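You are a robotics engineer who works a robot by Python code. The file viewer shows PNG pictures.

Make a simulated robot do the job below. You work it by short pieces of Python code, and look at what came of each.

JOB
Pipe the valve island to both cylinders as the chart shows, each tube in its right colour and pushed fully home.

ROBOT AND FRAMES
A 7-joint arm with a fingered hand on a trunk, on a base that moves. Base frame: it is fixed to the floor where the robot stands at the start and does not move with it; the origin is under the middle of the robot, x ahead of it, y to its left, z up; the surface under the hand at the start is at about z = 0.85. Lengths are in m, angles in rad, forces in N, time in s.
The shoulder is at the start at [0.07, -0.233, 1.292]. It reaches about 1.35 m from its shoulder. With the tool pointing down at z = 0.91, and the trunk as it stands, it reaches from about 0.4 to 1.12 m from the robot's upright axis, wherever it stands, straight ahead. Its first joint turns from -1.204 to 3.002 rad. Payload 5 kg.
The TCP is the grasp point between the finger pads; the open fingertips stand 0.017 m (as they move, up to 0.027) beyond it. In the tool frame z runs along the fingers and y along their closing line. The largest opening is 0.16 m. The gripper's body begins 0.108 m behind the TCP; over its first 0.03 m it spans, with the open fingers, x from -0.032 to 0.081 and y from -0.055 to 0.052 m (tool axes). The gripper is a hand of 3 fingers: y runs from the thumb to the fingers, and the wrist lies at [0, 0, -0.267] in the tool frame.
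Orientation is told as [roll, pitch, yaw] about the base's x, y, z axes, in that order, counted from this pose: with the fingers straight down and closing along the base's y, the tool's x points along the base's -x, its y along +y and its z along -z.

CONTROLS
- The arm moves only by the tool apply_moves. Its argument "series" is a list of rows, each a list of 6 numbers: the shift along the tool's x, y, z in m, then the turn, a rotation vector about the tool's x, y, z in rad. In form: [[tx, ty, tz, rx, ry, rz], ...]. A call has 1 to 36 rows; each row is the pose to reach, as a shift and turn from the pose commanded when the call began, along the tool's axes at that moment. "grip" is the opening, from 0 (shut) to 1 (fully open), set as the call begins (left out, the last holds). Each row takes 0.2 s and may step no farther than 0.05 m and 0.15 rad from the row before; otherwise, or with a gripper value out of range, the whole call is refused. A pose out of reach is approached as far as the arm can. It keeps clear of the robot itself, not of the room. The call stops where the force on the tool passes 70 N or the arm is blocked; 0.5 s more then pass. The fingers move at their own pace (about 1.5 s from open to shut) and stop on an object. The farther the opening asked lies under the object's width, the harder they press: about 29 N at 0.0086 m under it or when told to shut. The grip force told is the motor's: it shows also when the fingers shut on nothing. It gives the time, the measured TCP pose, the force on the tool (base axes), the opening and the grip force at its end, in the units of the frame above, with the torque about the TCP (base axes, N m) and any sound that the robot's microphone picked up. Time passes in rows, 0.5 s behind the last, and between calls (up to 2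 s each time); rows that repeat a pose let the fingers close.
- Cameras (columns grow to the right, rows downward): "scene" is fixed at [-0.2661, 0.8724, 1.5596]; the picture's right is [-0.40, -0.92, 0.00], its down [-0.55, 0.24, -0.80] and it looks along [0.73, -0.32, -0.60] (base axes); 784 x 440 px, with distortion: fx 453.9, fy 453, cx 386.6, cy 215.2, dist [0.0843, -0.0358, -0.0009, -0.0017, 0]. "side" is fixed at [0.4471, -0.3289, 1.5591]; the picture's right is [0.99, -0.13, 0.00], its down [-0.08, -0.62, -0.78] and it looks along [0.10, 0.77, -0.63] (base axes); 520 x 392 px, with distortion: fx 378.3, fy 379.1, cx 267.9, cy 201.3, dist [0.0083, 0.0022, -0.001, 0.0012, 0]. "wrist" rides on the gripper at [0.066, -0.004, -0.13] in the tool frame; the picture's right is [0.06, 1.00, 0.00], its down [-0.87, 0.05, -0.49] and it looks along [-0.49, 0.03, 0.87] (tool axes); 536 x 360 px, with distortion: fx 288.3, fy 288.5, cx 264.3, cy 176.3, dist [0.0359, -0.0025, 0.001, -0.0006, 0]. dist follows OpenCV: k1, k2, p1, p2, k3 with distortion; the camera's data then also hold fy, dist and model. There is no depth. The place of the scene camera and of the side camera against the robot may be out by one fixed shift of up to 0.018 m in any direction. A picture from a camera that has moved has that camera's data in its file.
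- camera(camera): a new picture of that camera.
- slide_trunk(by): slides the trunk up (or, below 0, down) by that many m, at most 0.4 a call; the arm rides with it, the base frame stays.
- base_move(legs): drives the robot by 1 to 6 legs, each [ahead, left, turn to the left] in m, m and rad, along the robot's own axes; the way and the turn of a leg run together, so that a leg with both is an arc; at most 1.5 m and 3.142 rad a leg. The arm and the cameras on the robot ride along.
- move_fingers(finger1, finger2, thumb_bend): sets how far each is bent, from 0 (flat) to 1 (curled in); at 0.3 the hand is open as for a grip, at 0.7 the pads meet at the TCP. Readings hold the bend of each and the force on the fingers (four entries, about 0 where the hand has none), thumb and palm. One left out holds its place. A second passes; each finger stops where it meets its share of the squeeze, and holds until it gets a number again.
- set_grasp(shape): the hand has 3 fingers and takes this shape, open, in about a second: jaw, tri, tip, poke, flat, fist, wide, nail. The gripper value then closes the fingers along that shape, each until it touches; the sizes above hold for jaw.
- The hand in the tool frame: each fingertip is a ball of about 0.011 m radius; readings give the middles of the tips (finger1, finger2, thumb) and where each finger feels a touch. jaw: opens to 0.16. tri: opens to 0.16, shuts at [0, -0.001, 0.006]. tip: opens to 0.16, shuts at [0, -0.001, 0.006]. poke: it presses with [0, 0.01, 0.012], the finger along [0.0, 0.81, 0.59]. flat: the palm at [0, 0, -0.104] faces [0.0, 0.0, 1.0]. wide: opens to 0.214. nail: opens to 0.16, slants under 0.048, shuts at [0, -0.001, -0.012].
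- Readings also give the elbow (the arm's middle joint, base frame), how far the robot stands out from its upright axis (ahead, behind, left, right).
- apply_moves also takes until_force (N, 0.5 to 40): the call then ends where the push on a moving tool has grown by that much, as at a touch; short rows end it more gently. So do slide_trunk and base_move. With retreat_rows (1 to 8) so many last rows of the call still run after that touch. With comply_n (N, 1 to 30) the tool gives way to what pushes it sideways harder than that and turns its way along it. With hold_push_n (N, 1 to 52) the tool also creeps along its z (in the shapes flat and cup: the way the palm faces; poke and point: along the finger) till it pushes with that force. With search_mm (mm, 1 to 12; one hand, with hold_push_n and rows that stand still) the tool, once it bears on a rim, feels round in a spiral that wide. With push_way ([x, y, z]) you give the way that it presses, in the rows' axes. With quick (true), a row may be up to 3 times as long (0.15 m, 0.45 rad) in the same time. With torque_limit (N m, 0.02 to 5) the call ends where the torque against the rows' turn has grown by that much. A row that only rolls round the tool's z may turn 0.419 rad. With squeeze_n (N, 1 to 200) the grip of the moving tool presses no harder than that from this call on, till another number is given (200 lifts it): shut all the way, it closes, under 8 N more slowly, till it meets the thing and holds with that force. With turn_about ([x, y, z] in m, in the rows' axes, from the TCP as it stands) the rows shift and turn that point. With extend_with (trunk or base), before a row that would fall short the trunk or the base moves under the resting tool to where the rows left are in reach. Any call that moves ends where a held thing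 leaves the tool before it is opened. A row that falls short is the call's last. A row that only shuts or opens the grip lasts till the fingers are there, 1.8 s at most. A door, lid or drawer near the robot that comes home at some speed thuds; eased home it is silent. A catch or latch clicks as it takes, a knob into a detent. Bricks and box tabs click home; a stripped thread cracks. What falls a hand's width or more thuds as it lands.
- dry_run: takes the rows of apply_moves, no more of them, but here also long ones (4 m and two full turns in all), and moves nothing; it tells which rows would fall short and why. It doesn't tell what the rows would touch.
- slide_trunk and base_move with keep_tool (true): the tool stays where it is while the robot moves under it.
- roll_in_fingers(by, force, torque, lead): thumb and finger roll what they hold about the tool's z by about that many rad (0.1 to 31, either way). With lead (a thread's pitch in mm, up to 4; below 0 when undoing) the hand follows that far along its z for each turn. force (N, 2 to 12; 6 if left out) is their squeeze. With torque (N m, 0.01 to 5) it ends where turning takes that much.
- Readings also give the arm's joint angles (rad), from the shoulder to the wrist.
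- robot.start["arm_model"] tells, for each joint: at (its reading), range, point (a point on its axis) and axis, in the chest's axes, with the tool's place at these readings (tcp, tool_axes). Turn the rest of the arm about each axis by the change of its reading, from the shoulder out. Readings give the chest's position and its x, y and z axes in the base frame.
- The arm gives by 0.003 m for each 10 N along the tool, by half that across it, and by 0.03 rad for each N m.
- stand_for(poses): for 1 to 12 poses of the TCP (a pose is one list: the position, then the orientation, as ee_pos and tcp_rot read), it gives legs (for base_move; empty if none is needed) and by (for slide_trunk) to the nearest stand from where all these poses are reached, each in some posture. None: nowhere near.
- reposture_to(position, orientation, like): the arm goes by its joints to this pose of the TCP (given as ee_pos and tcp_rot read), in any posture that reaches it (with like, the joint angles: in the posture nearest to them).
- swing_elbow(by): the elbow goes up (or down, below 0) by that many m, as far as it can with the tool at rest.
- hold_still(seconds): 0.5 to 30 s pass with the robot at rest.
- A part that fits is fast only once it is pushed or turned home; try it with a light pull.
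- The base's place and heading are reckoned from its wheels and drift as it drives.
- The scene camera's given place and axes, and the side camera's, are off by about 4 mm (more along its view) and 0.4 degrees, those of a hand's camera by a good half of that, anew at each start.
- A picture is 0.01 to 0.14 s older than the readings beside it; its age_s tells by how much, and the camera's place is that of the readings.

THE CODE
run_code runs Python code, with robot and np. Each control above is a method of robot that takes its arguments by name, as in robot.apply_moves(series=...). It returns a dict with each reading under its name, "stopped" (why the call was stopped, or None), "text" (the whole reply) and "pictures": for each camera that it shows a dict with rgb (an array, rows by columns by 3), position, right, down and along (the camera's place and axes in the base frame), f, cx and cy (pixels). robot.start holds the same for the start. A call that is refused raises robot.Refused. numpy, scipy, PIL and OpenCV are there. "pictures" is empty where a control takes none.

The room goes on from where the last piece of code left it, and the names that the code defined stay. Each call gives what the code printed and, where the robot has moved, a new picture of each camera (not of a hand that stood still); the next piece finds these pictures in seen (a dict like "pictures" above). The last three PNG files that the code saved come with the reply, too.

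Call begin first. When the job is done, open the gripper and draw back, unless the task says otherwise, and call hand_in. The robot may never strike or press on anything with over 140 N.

Request:
begin()

```text
The code runs in /workdir/runs/start0.
t: 0.0
ee_pos: [0.4048, 0.4244, 1.2395]
tcp_rot: [-0.001, 0.001, -0.001]
wrist_force: [-0.1, -0.1, 0.5]
torque: [-0.02, 0.04, 0.03]
gripper_width: 0.1599
grasp_force: 0.0
shape: jaw
bend: [0.3, 0.3, 0.3]
finger forces: [0.0, 0.1, 0.1, 0.1, 0.0, 0.0]
fingertips: [[0.0154, 0.0897, 0.0073], [-0.0144, 0.0902, 0.0069], [0.0, -0.0923, 0.0052]]
joint angles: [2.215, -0.353, -1.426, 1.574, -1.461, 0.595, 2.005]
elbow: [0.4785, -0.003, 1.6069]
trunk travel left (down, up): [-0.682, 0.258]
robot x, y, heading: [-0.0017, -0.0008, -0.001]
stands out: [0.582, 0.28, 0.528, 0.321]
chest position: [0.0051, -0.0004, 1.2915]
chest axes: [[1.0, 0.0, -0.0035], [0.0, 1.0, -0.0005], [0.0035, 0.0005, 1.0]]
at 0 s; pictures: scene, wrist, side
```

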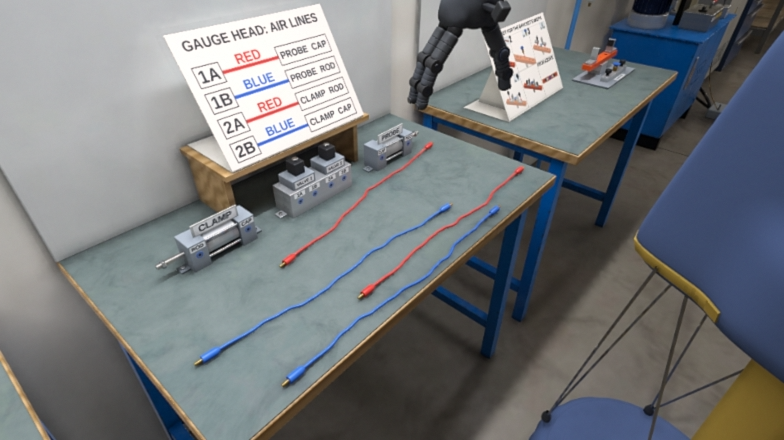

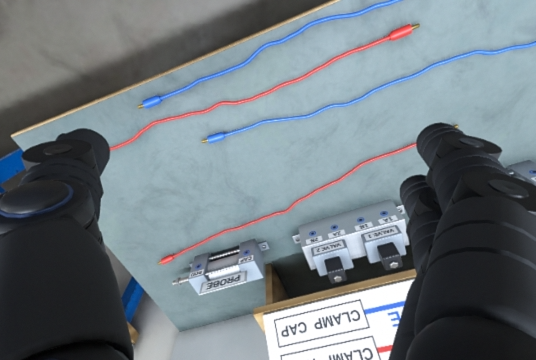

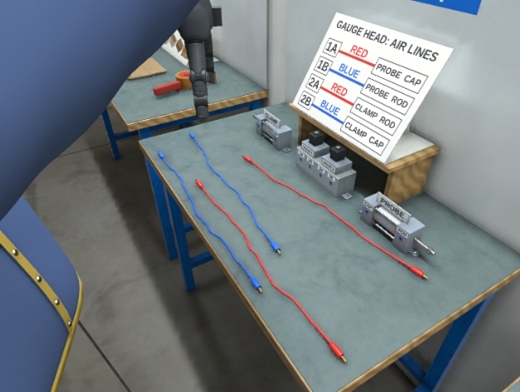

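```python
import cv2, json
from PIL import Image
s=robot.start
for k,v in s.items():
    if k!='pictures': print(k, v if k!='text' else '')
for c,p in s['pictures'].items():
    print(c,{k:v for k,v in p.items() if k!='rgb'})
def save(img,name,scale=1,crop=None):
    if crop is not None:
        x0,y0,x1,y1=crop; img=img[y0:y1,x0:x1]
    if scale!=1: img=cv2.resize(img,None,fx=scale,fy=scale,interpolation=cv2.INTER_CUBIC)
    Image.fromarray(img).save(name)
save(s['pictures']['scene']['rgb'],'a.png',3,(130,0,560,400))
save(s['pictures']['side']['rgb'],'b.png',3,(120,0,520,392))
save(s['pictures']['wrist']['rgb'],'c.png',2.5)
```

```text
stopped None
text 
t 0.0
ee_pos [0.4048, 0.4244, 1.2395]
tcp_rot [-0.001, 0.001, -0.001]
wrist_force [-0.1, -0.1, 0.5]
torque [-0.02, 0.04, 0.03]
gripper_width 0.1599
grasp_force 0.0
shape jaw
bend [0.3, 0.3, 0.3]
finger forces [0.0, 0.1, 0.1, 0.1, 0.0, 0.0]
fingertips [[0.0154, 0.0897, 0.0073], [-0.0144, 0.0902, 0.0069], [0.0, -0.0923, 0.0052]]
joint angles [2.215, -0.353, -1.426, 1.574, -1.461, 0.595, 2.005]
elbow [0.4785, -0.003, 1.6069]
trunk travel left (down, up) [-0.682, 0.258]
robot x, y, heading [-0.0017, -0.0008, -0.001]
stands out [0.582, 0.28, 0.528, 0.321]
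chest position [0.0051, -0.0004, 1.2915]
chest axes [[1.0, 0.0, -0.0035], [0.0, 1.0, -0.0005], [0.0035, 0.0005, 1.0]]
arm_model {'at': [2.2143, -0.35325, -1.42611, 1.57359, -1.46067, 0.59516, 2.00538], 'range': [[-1.15192, 2.96706], [-0.40143, 2.56563], [-2.56563, 2.56563], [0.03491, 2.51327], [-1.46608, 1.46608], [-2.00713, 2.00713], [-3.00197, 3.00197]], 'point': [[0.0655, -0.146, 0.0007], [0.0655, -0.2339, 0.0006], [0.1917, -0.1757, 0.096], [0.4724, -0.0048, 0.3149], [0.347, 0.4017, 0.297], [0.3954, 0.4241, 0.2193], [0.3957, 0.4241, 0.1643]], 'axis': [[0.0, -1.0, -0.0005], [0.6028, 0.0004, -0.7979], [0.7486, 0.3456, 0.5657], [-0.5567, -0.1357, 0.8196], [0.7476, 0.3483, 0.5655], [-0.4211, 0.907, -0.0018], [0.0061, 0.0008, -1.0]], 'slides': [False, False, False, False, False, False, False], 'tcp': [0.397, 0.4243, -0.0474], 'tool_axes': [[-1.0, -0.0001, -0.0061], [-0.0001, 1.0, 0.0008], [0.0061, 0.0008, -1.0]]}
scene {'position': array([-0.2661,  0.8724,  1.5596]), 'right': array([-0.4006, -0.9163,  0.    ]), 'down': array([-0.5489,  0.24  , -0.8007]), 'along': array([ 0.7336, -0.3207, -0.5991]), 'f': 453.9, 'cx': 386.6, 'cy': 215.2, 'fy': 453.0, 'dist': array([ 0.0843, -0.0358, -0.0009, -0.0017,  0.    ]), 'model': 'radial', 'age_s': 0.122}
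wrist {'position': array([0.3402, 0.4218, 1.3709]), 'right': array([-6.210e-02,  9.981e-01, -3.000e-04]), 'down': array([0.8687, 0.0542, 0.4922]), 'along': array([ 0.4913,  0.0303, -0.8704]), 'f': 288.3, 'cx': 264.3, 'cy': 176.3, 'fy': 288.5, 'dist': array([ 0.0359, -0.0025,  0.001 , -0.0006,  0.    ]), 'model': 'radial', 'age_s': 0.122}
side {'position': array([ 0.4471, -0.3289,  1.5591]), 'right': array([ 0.9914, -0.1309,  0.    ]), 'down': array([-0.0819, -0.6201, -0.7803]), 'along': array([ 0.1021,  0.7736, -0.6254]), 'f': 378.3, 'cx': 267.9, 'cy': 201.3, 'fy': 379.1, 'dist': array([ 0.0083,  0.0022, -0.001 ,  0.0012,  0.    ]), 'model': 'radial', 'age_s': 0.11}
at 0 s; pictures: a.png, b.png, c.png
```

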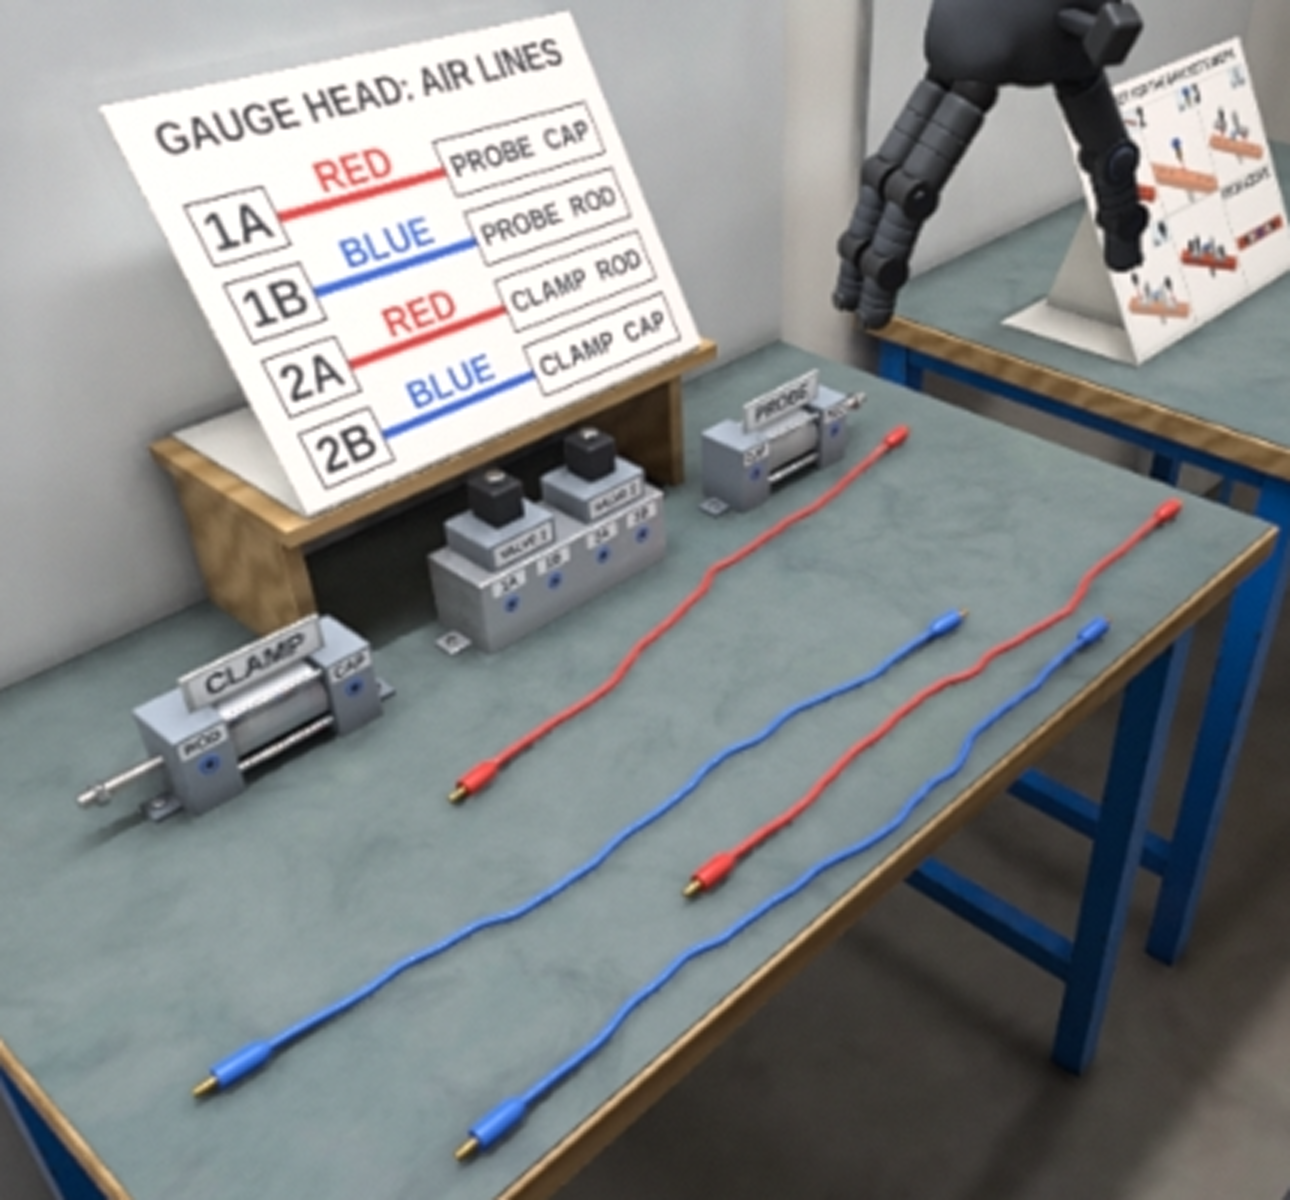

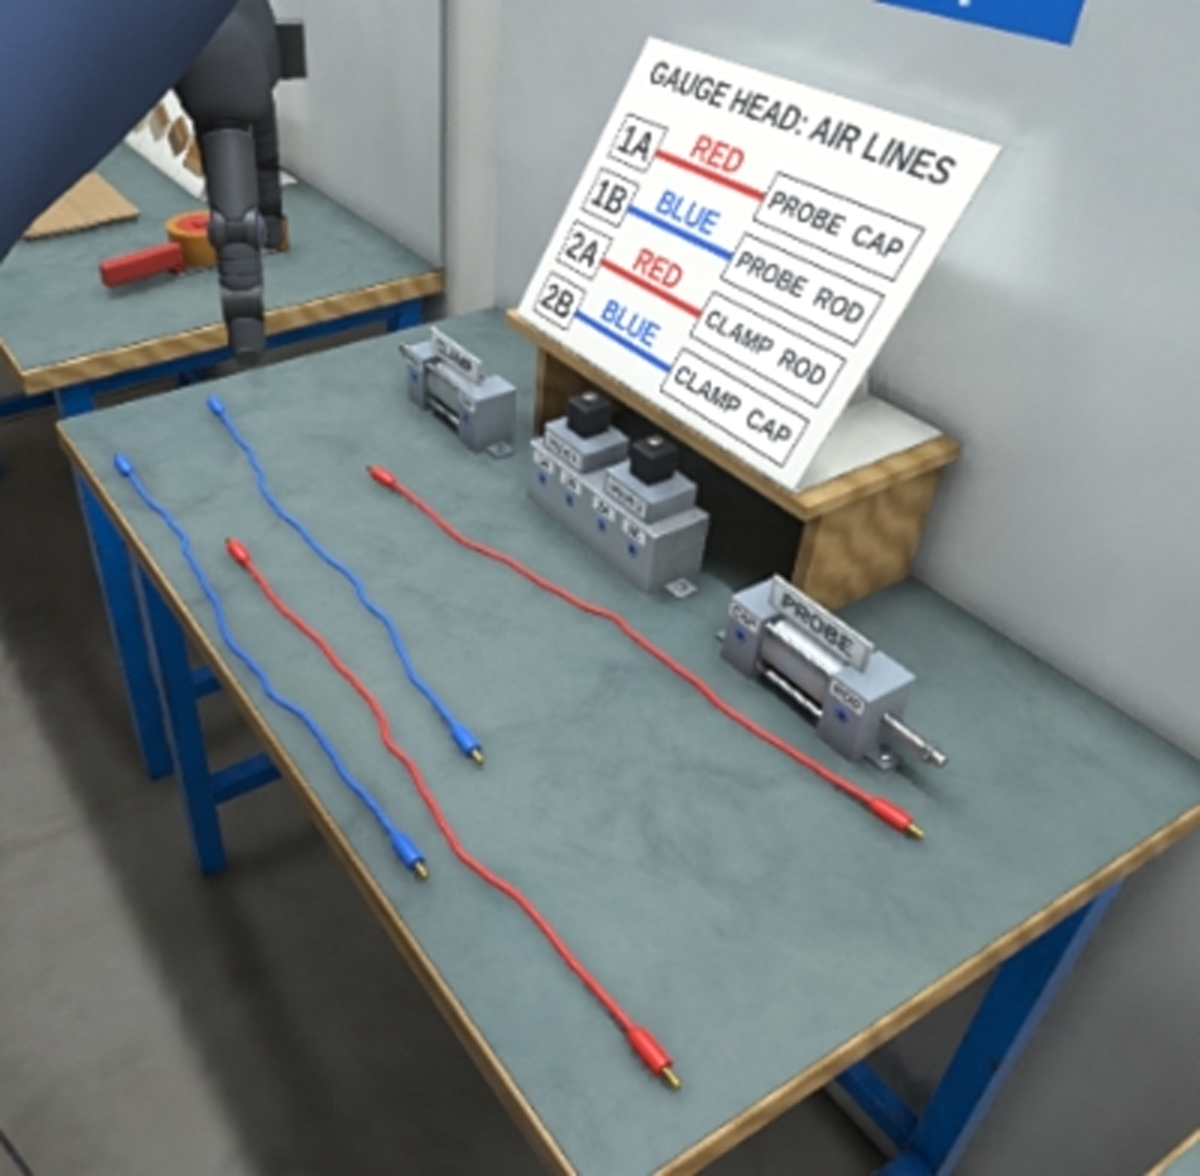

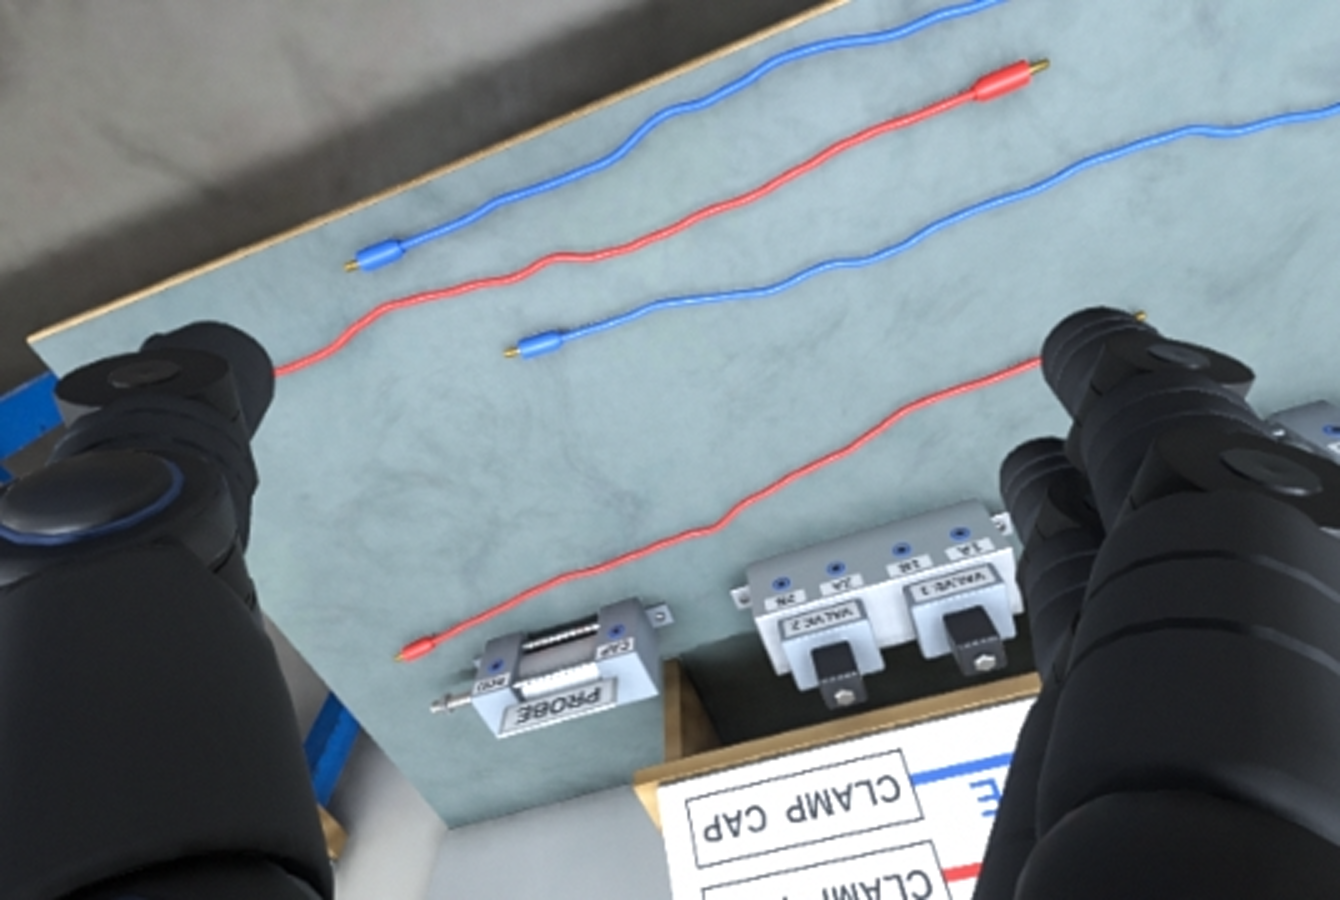

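```python
from scipy.spatial.transform import Rotation as Rot
np.set_printoptions(precision=4,suppress=True,linewidth=160)
def Kmat(p): return np.array([[p['f'],0,p['cx']],[0,p['fy'],p['cy']],[0,0,1.]])
def Rc(p): return np.array([p['right'],p['down'],p['along']]).T
def ray(p,uv):
    n=cv2.undistortPoints(np.array([[uv]],float),Kmat(p),np.array(p['dist'],float))[0,0]
    d=Rc(p)@np.array([n[0],n[1],1.]); return np.array(p['position'],float),d/np.linalg.norm(d)
def proj(p,X):
    X=np.atleast_2d(X).astype(float); c=(X-p['position'])@Rc(p)
    uv,_=cv2.projectPoints(c,np.zeros(3),np.zeros(3),Kmat(p),np.array(p['dist'],float)); return uv[:,0]
def onz(p,uv,z):
    o,d=ray(p,uv); return o+d*(z-o[2])/d[2]
def tri(obs):
    A=np.zeros((3,3));b=np.zeros(3)
    for p,uv in obs:
        o,d=ray(p,uv);M=np.eye(3)-np.outer(d,d);A+=M;b+=M@o
    X=np.linalg.solve(A,b)
    return X,[np.round(proj(p,X)[0]-np.array(uv),1) for p,uv in obs]
P0=s['pictures']
sc=lambda u,v:(P0['scene'],((u+.5)/3-.5+130,(v+.5)/3-.5))
sd=lambda u,v:(P0['side'],((u+.5)/3-.5+120,(v+.5)/3-.5))
wr=lambda u,v:(P0['wrist'],((u+.5)/2.5-.5,(v+.5)/2.5-.5))
pts={'1A':[sc(512,604),sd(543,478),wr(960,534)],'1B':[sc(555,580),sd(570,499),wr(901,550)],'2A':[sc(603,554),sd(602,524),wr(836,568)],'2B':[sc(642,534),sd(632,549),wr(781,583)],
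'PC':[sc(756,472),sd(740,635),wr(617,631)],'PR':[sc(835,431),sd(841,715),wr(496,666)],'CC':[sc(354,687),sd(466,418),wr(1332,429)],'CR':[sc(209,763),sd(417,387)],
'R1r':[sc(910,427),sd(922,834),wr(396,658)],'R1l':[sc(451,799),sd(368,468),wr(1144,316)],
'B1r':[sc(967,612),sd(481,763),wr(505,354)],'B1l':[sc(196,1093),sd(210,396)],
'R2r':[sc(1180,502),sd(678,1085)],'R2l':[sc(685,894),sd(228,540),wr(1048,64)],
'B2r':[sc(1108,620),sd(425,877),wr(345,267)],'B2l':[sc(458,1157),sd(116,454)],
'corner':[sc(1277,527),wr(28,340)]}
E={}
for k,o in pts.items():
    X,r=tri(o);E[k]=X;print(k,X,r)
```

```text
1A [0.687  0.6917 0.8946] [array([1. , 0.8]), array([-0.7,  0.9]), array([1.9, 3. ])]
1B [0.7072 0.6479 0.8945] [array([1.1, 0.9]), array([-0.7,  1. ]), array([1.9, 3.2])]
2A [0.7291 0.5972 0.8953] [array([1.1, 0.8]), array([-0.8,  1. ]), array([1.8, 3.2])]
2B [0.7494 0.5535 0.8937] [array([1.1, 0.8]), array([-0.7,  0.9]), array([1.7, 3. ])]
PC [0.8127 0.4135 0.8936] [array([0.9, 0.8]), array([-0.6,  0.6]), array([1. , 2.5])]
PR [0.8623 0.3037 0.8926] [array([0.9, 0.4]), array([-0.7,  0.8]), array([1.1, 2.1])]
CC [0.5885 0.8517 0.9182] [array([-6.7,  4.2]), array([-11.2,  -7.2]), array([-38.3,  14.2])]
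CR [0.5826 0.9427 0.8878] [array([1.4, 1.9]), array([ 0.7, -1.2])]
R1r [0.891  0.199  0.8611] [array([0.7, 0.5]), array([-1. ,  0.8]), array([0.7, 2.1])]
R1l [0.5045 0.789  0.8634] [array([1.5, 0.9]), array([-0.3,  0.6]), array([2.5, 2.5])]
B1r [0.5619 0.3187 0.863 ] [array([1. , 0.4]), array([-0.5,  0.2]), array([1.1, 1.8])]
B1l [0.32   0.9823 0.8665] [array([-0.6, -0.6]), array([-0.3,  0.3])]
R2r [0.6473 0.0284 0.8585] [array([0.4, 0.4]), array([ 0.5, -0.6])]
R2l [0.3475 0.6648 0.8647] [array([1.5, 0.2]), array([-0.3,  0.6]), array([2.6, 1.9])]
B2r [0.5027 0.2101 0.8621] [array([1.6, 0.3]), array([-0.2, -0.2]), array([2. , 1.8])]
B2l [0.2154 0.8539 0.8672] [array([-0.6, -0.6]), array([-0.3,  0.3])]
corner [ 0.572  -0.0283  0.8599] [array([ 0.9, -0.3]), array([1.7, 0.3])]
at 0 s; pictures: none, as the robot has not moved
```

```python
from scipy.optimize import least_squares
AM=s['arm_model']; q0=np.array(AM['at']); rng=np.array(AM['range']); AP=np.array(AM['point']); AX=np.array(AM['axis'])
def fk(q):
    R=np.eye(3);t=np.zeros(3);pl=[]
    for i in range(7):
        pl.append(R@AP[i]+t)
        Ri=Rot.from_rotvec(AX[i]*(q[i]-q0[i])).as_matrix(); ti=AP[i]-Ri@AP[i]
        t=R@ti+t;R=R@Ri
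    return R@np.array(AM['tcp'])+t,R@np.array(AM['tool_axes']).T,pl
R0=np.diag([-1.,1,-1])
def Rrpy(r): return Rot.from_euler('xyz',r).as_matrix()@R0
def ik(p,R,qi):
    mid=rng.mean(1);hw=(rng[:,1]-rng[:,0])/2
    def f(q):
        a,b,_=fk(q); return np.r_[(a-p)*100,Rot.from_matrix(b@R.T).as_rotvec()*30,0.1*((q-mid)/hw)**3]
    r=least_squares(f,np.clip(qi,rng[:,0]+.01,rng[:,1]-.01),bounds=(rng[:,0],rng[:,1]),max_nfev=60)
    return r.x,np.linalg.norm(r.fun[:6])
a=np.radians(24.3); nU=np.array([np.cos(a),np.sin(a),0]); nV=np.array([-np.sin(a),np.cos(a),0])
for k,X in E.items(): print(k,np.round([X@nU,X@nV,X[2]],3))
T=[('PR',.87,-.078,0),('CR',.87,.62,0),('2A',.87,.24,0),('R1r',.89,-.16,-90),('R1l',.79,.48,90),('B1r',.64,.08,-90),('B1l',.7,.74,90),('R2r',.6,-.21,-90),('B2r',.545,0,-90),('B2l',.55,.66,90)]
for u0,v0 in [(0.05,0.5),(0.05,0.35)]:
    print(u0,v0)
    for n,u,v,y in T:
        q,e=ik(np.array([u-u0,v-v0,0.88-1.29]),Rrpy([0,0,np.radians(y)]),np.array([1.0,0.5,-0.8,1.5,-0.5,0.6,1-np.radians(y)]))
        print(n,np.round(q,2),round(e,3),np.round(fk(q)[2][3],2))
```

```text
1A [0.911 0.348 0.895]
1B [0.911 0.3   0.895]
2A [0.91  0.244 0.895]
2B [0.911 0.196 0.894]
PC [0.911 0.042 0.894]
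PR [ 0.911 -0.078  0.893]
CC [0.887 0.534 0.918]
CR [0.919 0.619 0.888]
R1r [ 0.894 -0.185  0.861]
R1l [0.784 0.511 0.863]
B1r [0.643 0.059 0.863]
B1l [0.696 0.764 0.866]
R2r [ 0.602 -0.24   0.858]
R2l [0.59  0.463 0.865]
B2r [ 0.545 -0.015  0.862]
B2l [0.548 0.69  0.867]
corner [ 0.51  -0.261  0.86 ]
0.05 0.5
PR [ 1.83  0.93 -2.14  1.37 -1.25  0.22  0.43] 0.0 [ 0.42 -0.67  0.07]
CR [ 1.8   0.04 -2.08  1.38 -1.12  0.32  1.35] 0.0 [ 0.62 -0.23  0.11]
2A [ 1.84  0.62 -2.13  1.62 -1.16  0.2   0.98] 0.0 [ 0.53 -0.53  0.11]
R1r [ 1.77  0.93 -2.09  1.16 -1.29  0.25  1.8 ] 0.001 [ 0.42 -0.67  0.05]
R1l [ 1.82  0.33 -2.05  1.76 -1.14  0.16 -0.17] 0.002 [ 0.59 -0.39  0.12]
B1r [ 1.9   1.14 -2.11  2.12 -1.29 -0.01  2.52] 0.0 [ 0.32 -0.73  0.07]
B1l [ 1.83 -0.09 -2.01  1.64 -1.09  0.23  0.16] 0.0 [ 0.61 -0.15  0.13]
R2r [ 1.56  1.51 -1.67  1.79 -1.47 -0.02  1.85] 0.001 [ 0.13 -0.79 -0.  ]
B2r [ 1.8   1.42 -1.95  2.24 -1.43 -0.07  2.38] 0.001 [ 0.18 -0.78  0.01]
B2l [ 1.87 -0.   -2.    2.07 -1.06  0.08  0.45] 0.0 [ 0.61 -0.2   0.15]
0.05 0.35
PR [ 1.84  0.82 -2.14  1.54 -1.21  0.19  0.71] 0.0 [ 0.46 -0.62  0.09]
CR [ 1.75 -0.22 -2.07  1.09 -1.16  0.4   1.35] 0.001 [ 0.6  -0.08  0.08]
2A [ 1.81  0.41 -2.09  1.59 -1.15  0.21  1.17] 0.001 [ 0.58 -0.43  0.11]
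R1r [ 1.81  0.86 -2.12  1.4  -1.24  0.22  2.1 ] 0.0 [ 0.45 -0.64  0.08]
R1l [ 1.82  0.08 -2.05  1.59 -1.11  0.24 -0.06] 0.001 [ 0.61 -0.24  0.12]
B1r [ 1.87  0.87 -2.11  2.2  -1.21 -0.01  2.85] 0.001 [ 0.44 -0.64  0.1 ]
B1l [ 1.78 -0.35 -1.98  1.3  -1.16  0.32  0.11] 0.001 [ 0.57 -0.01  0.1 ]
R2r [ 1.82  1.4  -1.97  2.05 -1.42 -0.03  2.2 ] 0.001 [ 0.19 -0.78  0.02]
B2r [ 1.91  1.11 -2.14  2.38 -1.28 -0.08  2.78] 0.001 [ 0.33 -0.72  0.07]
B2l [ 1.84 -0.24 -1.93  1.79 -1.1   0.17  0.45] 0.0 [ 0.59 -0.07  0.13]
at 0 s; pictures: none, as the robot has not moved
```

```python
r=robot.base_move(legs=[[0,0,a],[0.02,0.42,0]],keep_tool=True)
print(r['text'])
for c,p in r['pictures'].items():
    print(c,{k:v for k,v in p.items() if k!='rgb'})
```

```text
t: 12.6
ee_pos: [0.4046, 0.4274, 1.2397]
tcp_rot: [0.002, 0.005, -0.002]
wrist_force: [0.0, 0.6, -0.4]
torque: [0.01, 0.0, 0.0]
gripper_width: 0.1599
grasp_force: 0.1
shape: jaw
bend: [0.3, 0.3, 0.3]
finger forces: [0.0, 0.0, 0.0, 0.0, 0.0, 0.0]
fingertips: [[0.0152, 0.0899, 0.0057], [-0.0153, 0.0907, 0.0054], [0.0, -0.0923, 0.0052]]
joint angles: [2.402, 0.787, -1.819, 2.292, -1.459, 0.665, 1.892]
elbow: [0.4213, -0.0059, 1.5977]
trunk travel left (down, up): [-0.682, 0.258]
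robot x, y, heading: [-0.1564, 0.3949, 0.422]
stands out: [0.591, 0.28, 0.28, 0.7]
chest position: [-0.1499, 0.3939, 1.2915]
chest axes: [[0.9121, 0.41, -0.0032], [-0.4099, 0.9121, 0.0042], [0.0047, -0.0025, 1.0]]
at 13 s; pictures: scene, wrist, side
```

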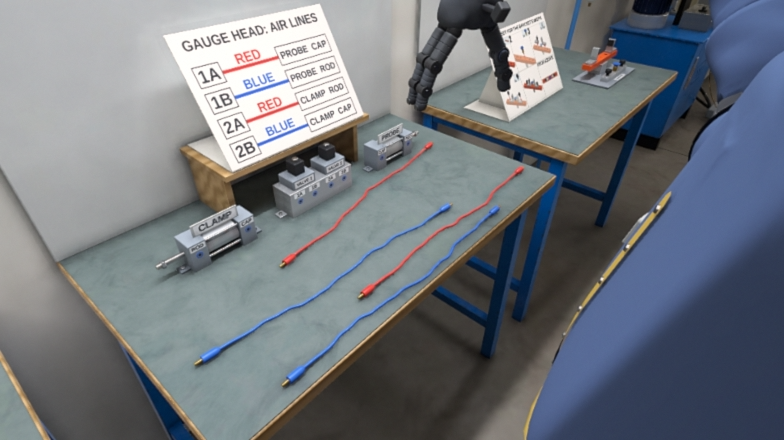

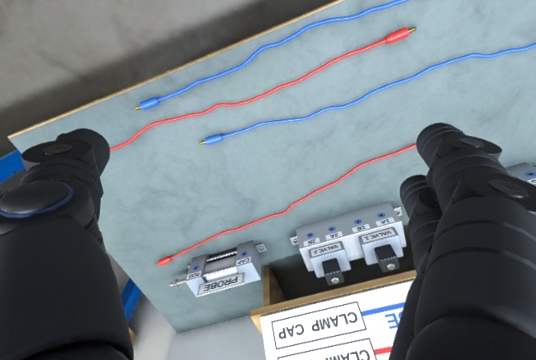

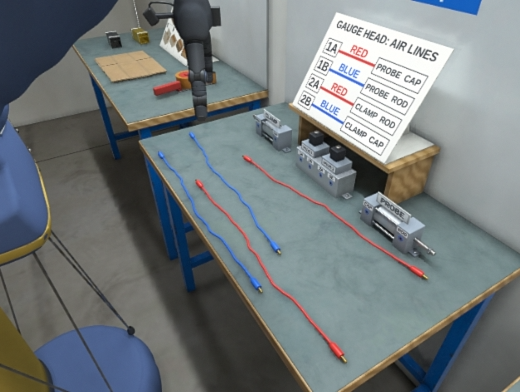

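```python
TB=np.array([nU,nV,[0,0,1]]).T   # bench -> base
def W(x): return TB@np.array(x,float)
def B(x): return TB.T@np.array(x,float)
last=r
def upd(r):
    global last
    last=r; return r
def pose(r=None):
    r=r or last
    return np.array(r['ee_pos'],float),Rrpy(r['tcp_rot'])
def RB(yaw=0,pitch=0,roll=0):
    # degrees; yaw about vertical from the bench's u; pitch>0: fingers lean to point ahead (tool -x side)
    return TB@Rot.from_euler('ZYX',np.radians([yaw,-pitch,roll])).as_matrix()@R0
def ypr(R):
    e=np.degrees(Rot.from_matrix(TB.T@R@R0).as_euler('ZYX')); return np.array([e[0],-e[1],e[2]])
def st(r=None):
    r=r or last; p,R=pose(r)
    print('t',r['t'],'uvz',np.round(B(p),4),'ypr',np.round(ypr(R),1),'F',np.round(B(r['wrist_force']),1),'T',np.round(B(r['torque']),2),'w',r['gripper_width'],'gf',r['grasp_force'],'stop',r['stopped'],'q',np.round(r['joint angles'],2), [ (k,r[k]) for k in r if 'sound' in k or 'heard' in k])
def rows_to(wps,step=0.03,rstep=0.12,start=None):
    p0,Ra=start or pose(); rows=[]; pc,Rcur=p0,Ra
    for p,R in wps:
        dv=Rot.from_matrix(Rcur.T@R).as_rotvec()
        n=max(1,int(np.ceil(max(np.linalg.norm(p-pc)/step,np.linalg.norm(dv)/rstep))))
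        for i in range(1,n+1):
            pi=pc+(p-pc)*i/n; Ri=Rcur@Rot.from_rotvec(dv*i/n).as_matrix()
            rows.append((pi,Ri))
        pc,Rcur=p,R
    return rows
def rel(rows,start):
    p0,Ra=start
    return [list(map(float,np.r_[Ra.T@(p-p0),Rot.from_matrix(Ra.T@R).as_rotvec()])) for p,R in rows]
def path(wps,step=0.03,rstep=0.12,hold=0,**kw):
    wps=[(W(p),R) for p,R in wps]
    start=pose(); rows=rows_to(wps,step,rstep); rows+= [rows[-1]]*hold
    while rows:
        ch,rows=rows[:30],rows[30:]
        r=upd(robot.apply_moves(series=rel(ch,start),**kw)); start=ch[-1]
        if r['stopped']: print('STOP',r['stopped']); break
    return r
def go(p,R=None,**kw):
    if R is None: R=pose()[1]
    return path([(p,R)],**kw)
views=[]
def snap(tag=''):
    r=robot.camera(camera='wrist'); p=r['pictures']['wrist']; p['tcp']=pose(); p['tag']=tag; views.append(p); return p
r=go([0.62,0.27,1.12],RB(0)); st()
r=upd(robot.set_grasp(shape='tip')); print(r['text'])
r=robot.camera(camera='wrist'); print(r.keys()); print(r['text'])
```

```text
t 14.7 uvz [0.6204 0.2713 1.1218] ypr [-0.   0.1 -0.2] F [-0.   1.2  0.2] T [-0.01 -0.    0.  ] w 0.16 gf 0.1 stop None q [ 2.33  0.62 -2.09  2.21 -1.18  0.45  1.52] []
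t: 15.6
ee_pos: [0.454, 0.5024, 1.1216]
tcp_rot: [-0.004, -0.002, 0.424]
wrist_force: [-0.4, -0.5, -0.1]
torque: [-0.03, 0.03, 0.03]
gripper_width: 0.16
grasp_force: 0.0
shape: tip
bend: [0.3, 0.3, 0.3]
finger forces: [0.0, 0.0, 0.0, 0.1, 0.1, 0.0]
fingertips: [[0.0152, 0.0899, 0.0057], [-0.0153, 0.0907, 0.0054], [0.0, -0.0923, 0.0052]]
joint angles: [2.328, 0.618, -2.089, 2.21, -1.183, 0.452, 1.517]
elbow: [0.4504, 0.0884, 1.6046]
trunk travel left (down, up): [-0.682, 0.258]
robot x, y, heading: [-0.1563, 0.3948, 0.422]
stands out: [0.653, 0.28, 0.28, 0.633]
chest position: [-0.1508, 0.3946, 1.2919]
chest axes: [[0.9121, 0.41, -0.0038], [-0.4099, 0.9121, 0.0036], [0.005, -0.0017, 1.0]]
dict_keys(['stopped', 'text', 'taken', 'pictures'])
taken
at 16 s; pictures: scene, wrist, side
```

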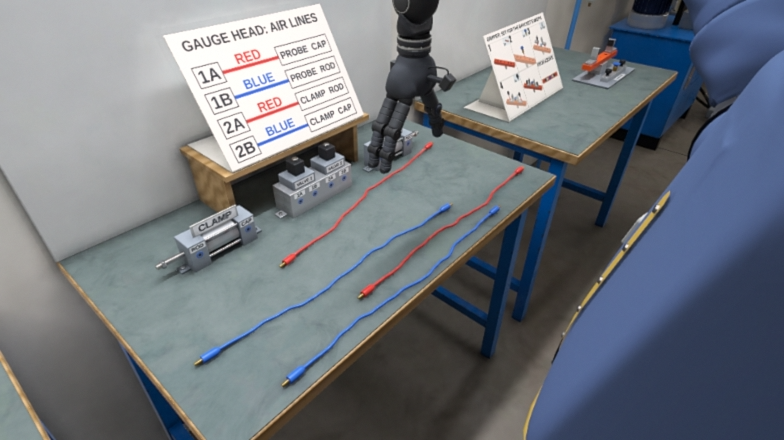

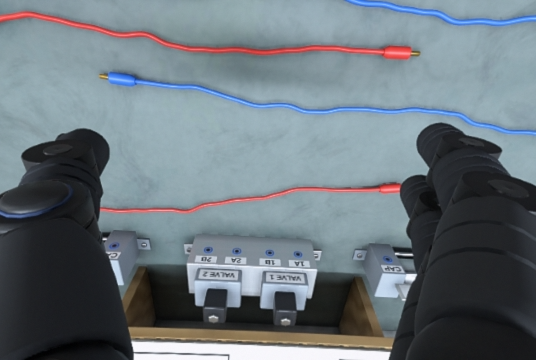

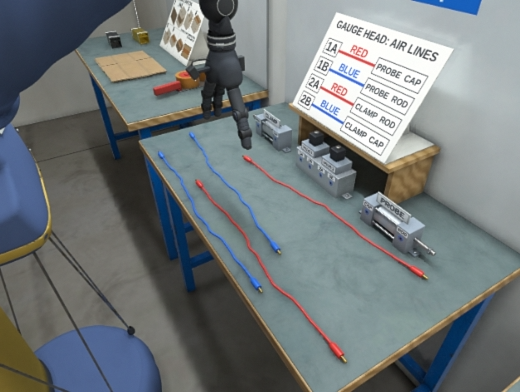

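```python
Z6=[0,0,0,0,0,0]
ims=[]
for sh in ['tip','nail','tri','jaw']:
    upd(robot.set_grasp(shape=sh))
    for g in [0.2,0.08]:
        r=upd(robot.apply_moves(series=[Z6]*2,grip=g)); r=upd(robot.hold_still(seconds=1))
        print(sh,g,r['gripper_width'],r['bend'],r['fingertips'])
    ims.append(robot.camera(camera='wrist')['pictures']['wrist']['rgb'])
save(np.vstack([np.hstack(ims[:2]),np.hstack(ims[2:])]),'a.png',1.3)
```

```text
tip 0.2 0.0325 [0.62, 0.62, 0.62] [[0.0153, 0.0262, 0.006], [-0.0156, 0.0258, 0.0054], [0.0005, -0.0278, 0.0049]]
tip 0.08 0.0133 [0.67, 0.67, 0.67] [[0.0154, 0.0169, 0.006], [-0.0145, 0.0165, 0.0068], [0.0001, -0.0178, 0.0055]]
nail 0.2 0.0319 [0.67, 0.67, 0.52] [[0.0146, 0.026, -0.0123], [-0.0148, 0.0263, -0.0113], [-0.0007, -0.0276, -0.0141]]
nail 0.08 0.0126 [0.72, 0.72, 0.58] [[0.0145, 0.0174, -0.0116], [-0.0145, 0.0169, -0.0107], [-0.0004, -0.0176, -0.0131]]
tri 0.2 0.0312 [0.62, 0.62, 0.62] [[0.0151, 0.0266, 0.0067], [-0.0154, 0.027, 0.0061], [-0.0005, -0.0282, 0.0056]]
tri 0.08 0.013 [0.67, 0.67, 0.67] [[0.0147, 0.0168, 0.0057], [-0.015, 0.0164, 0.007], [0.0002, -0.0186, 0.0048]]
jaw 0.2 0.0325 [0.62, 0.62, 0.62] [[0.0152, 0.026, 0.0063], [-0.0155, 0.0258, 0.0061], [-0.0007, -0.0281, 0.0057]]
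jaw 0.08 0.0117 [0.67, 0.67, 0.67] [[0.0148, 0.0159, 0.0056], [-0.0141, 0.0168, 0.0064], [0.0002, -0.0185, 0.0051]]
at 46 s; pictures: scene, wrist, side, a.png
```

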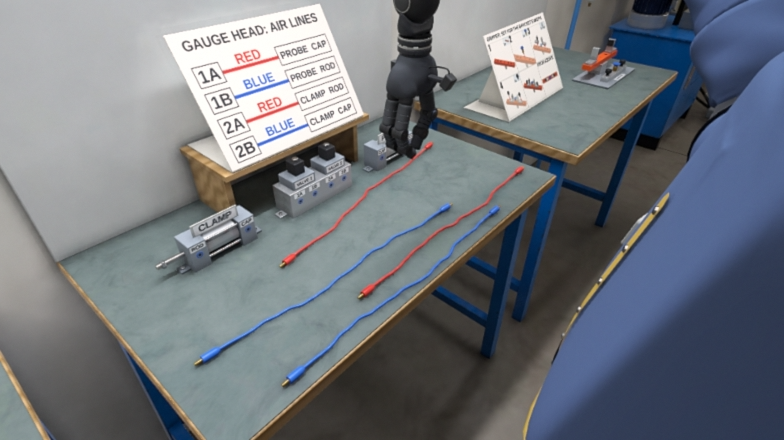

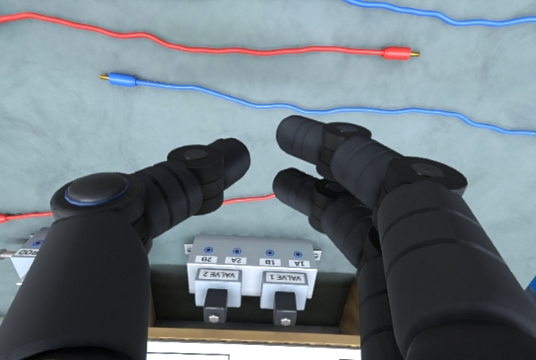

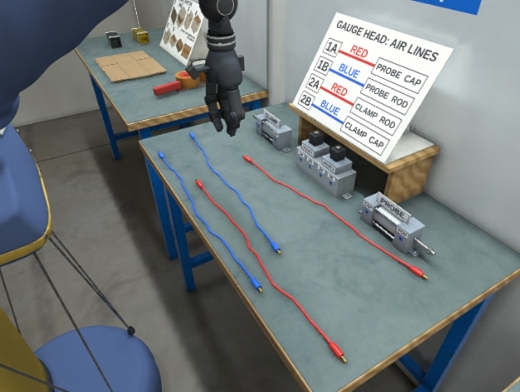

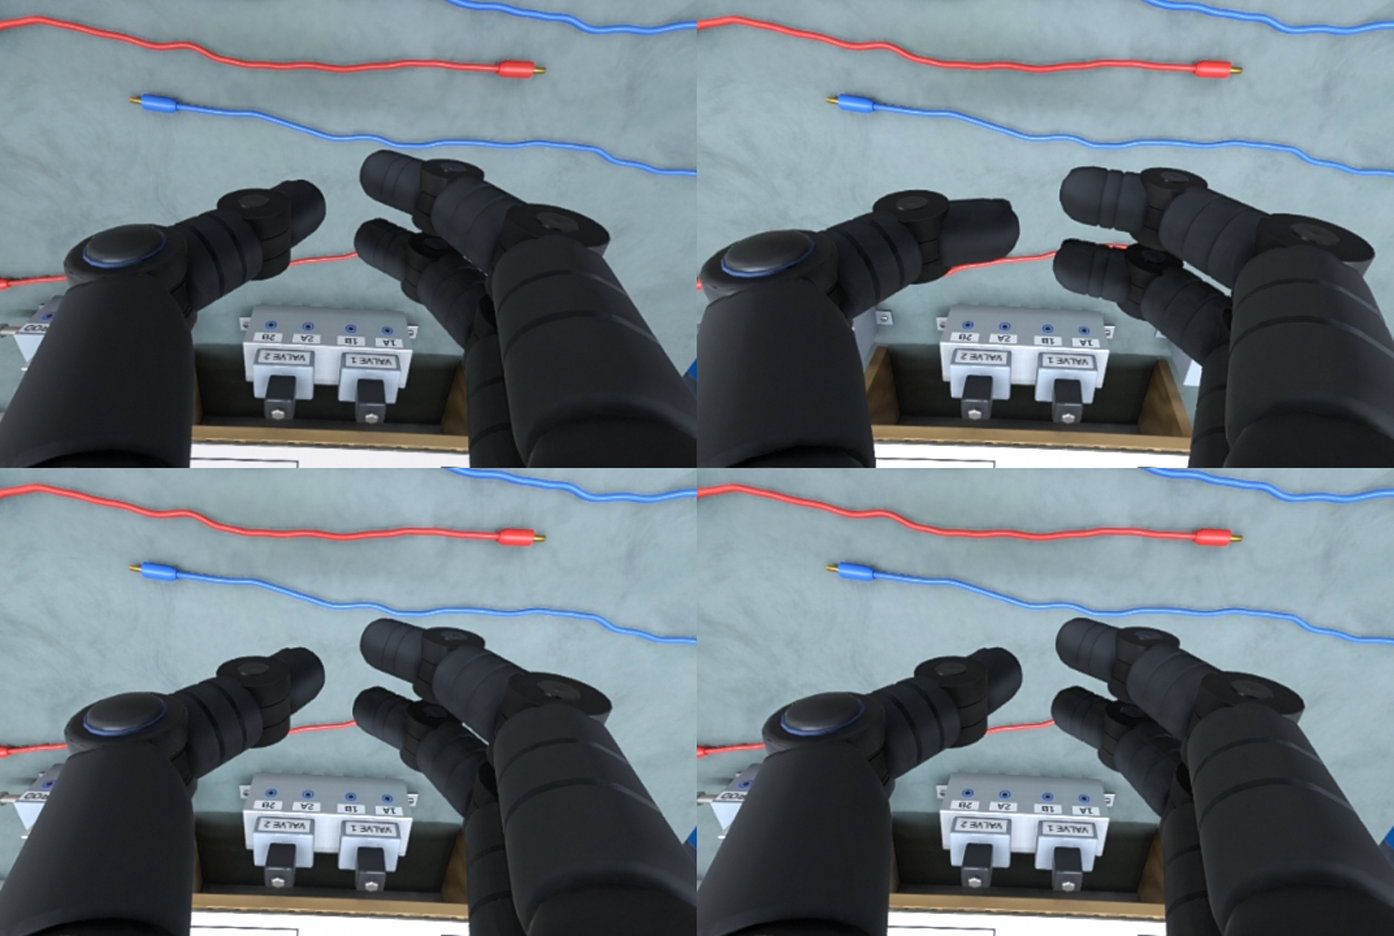

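```python
upd(robot.set_grasp(shape='jaw'))
ims=[]
for v in [0.27,0.56,-0.02]:
    go([0.80,v,0.97],RB(0,10)); upd(robot.hold_still(seconds=0.5)); st()
    p=snap('ports%.2f'%v); ims.append(p['rgb'])
for i,n in enumerate('abc'): save(ims[i],n+'.png',2.5)
```

```text
t 49.6 uvz [0.8008 0.2714 0.9669] ypr [ 0.1 10.   0.1] F [-1.   1.3 -0.3] T [0.03 0.02 0.  ] w 0.16 gf 0.1 stop None q [ 2.07  0.52 -2.22  1.92 -1.02  0.11  1.33] []
t 52.6 uvz [0.7984 0.5586 0.9717] ypr [-0.   9.9  0.1] F [-0.3 -0.5  0.4] T [-0.03  0.    0.02] w 0.16 gf 0.0 stop None q [ 1.98  0.07 -2.06  1.67 -1.07  0.18  1.59] []
t 57.6 uvz [ 0.799  -0.0205  0.9725] ypr [-0.1 10.   0.1] F [ 0.1 -0.4  0.6] T [-0.01  0.   -0.01] w 0.16 gf 0.2 stop None q [ 2.06  0.99 -2.18  1.83 -1.19  0.07  0.8 ] []
at 58 s; pictures: scene, wrist, side, a.png, b.png, c.png
```

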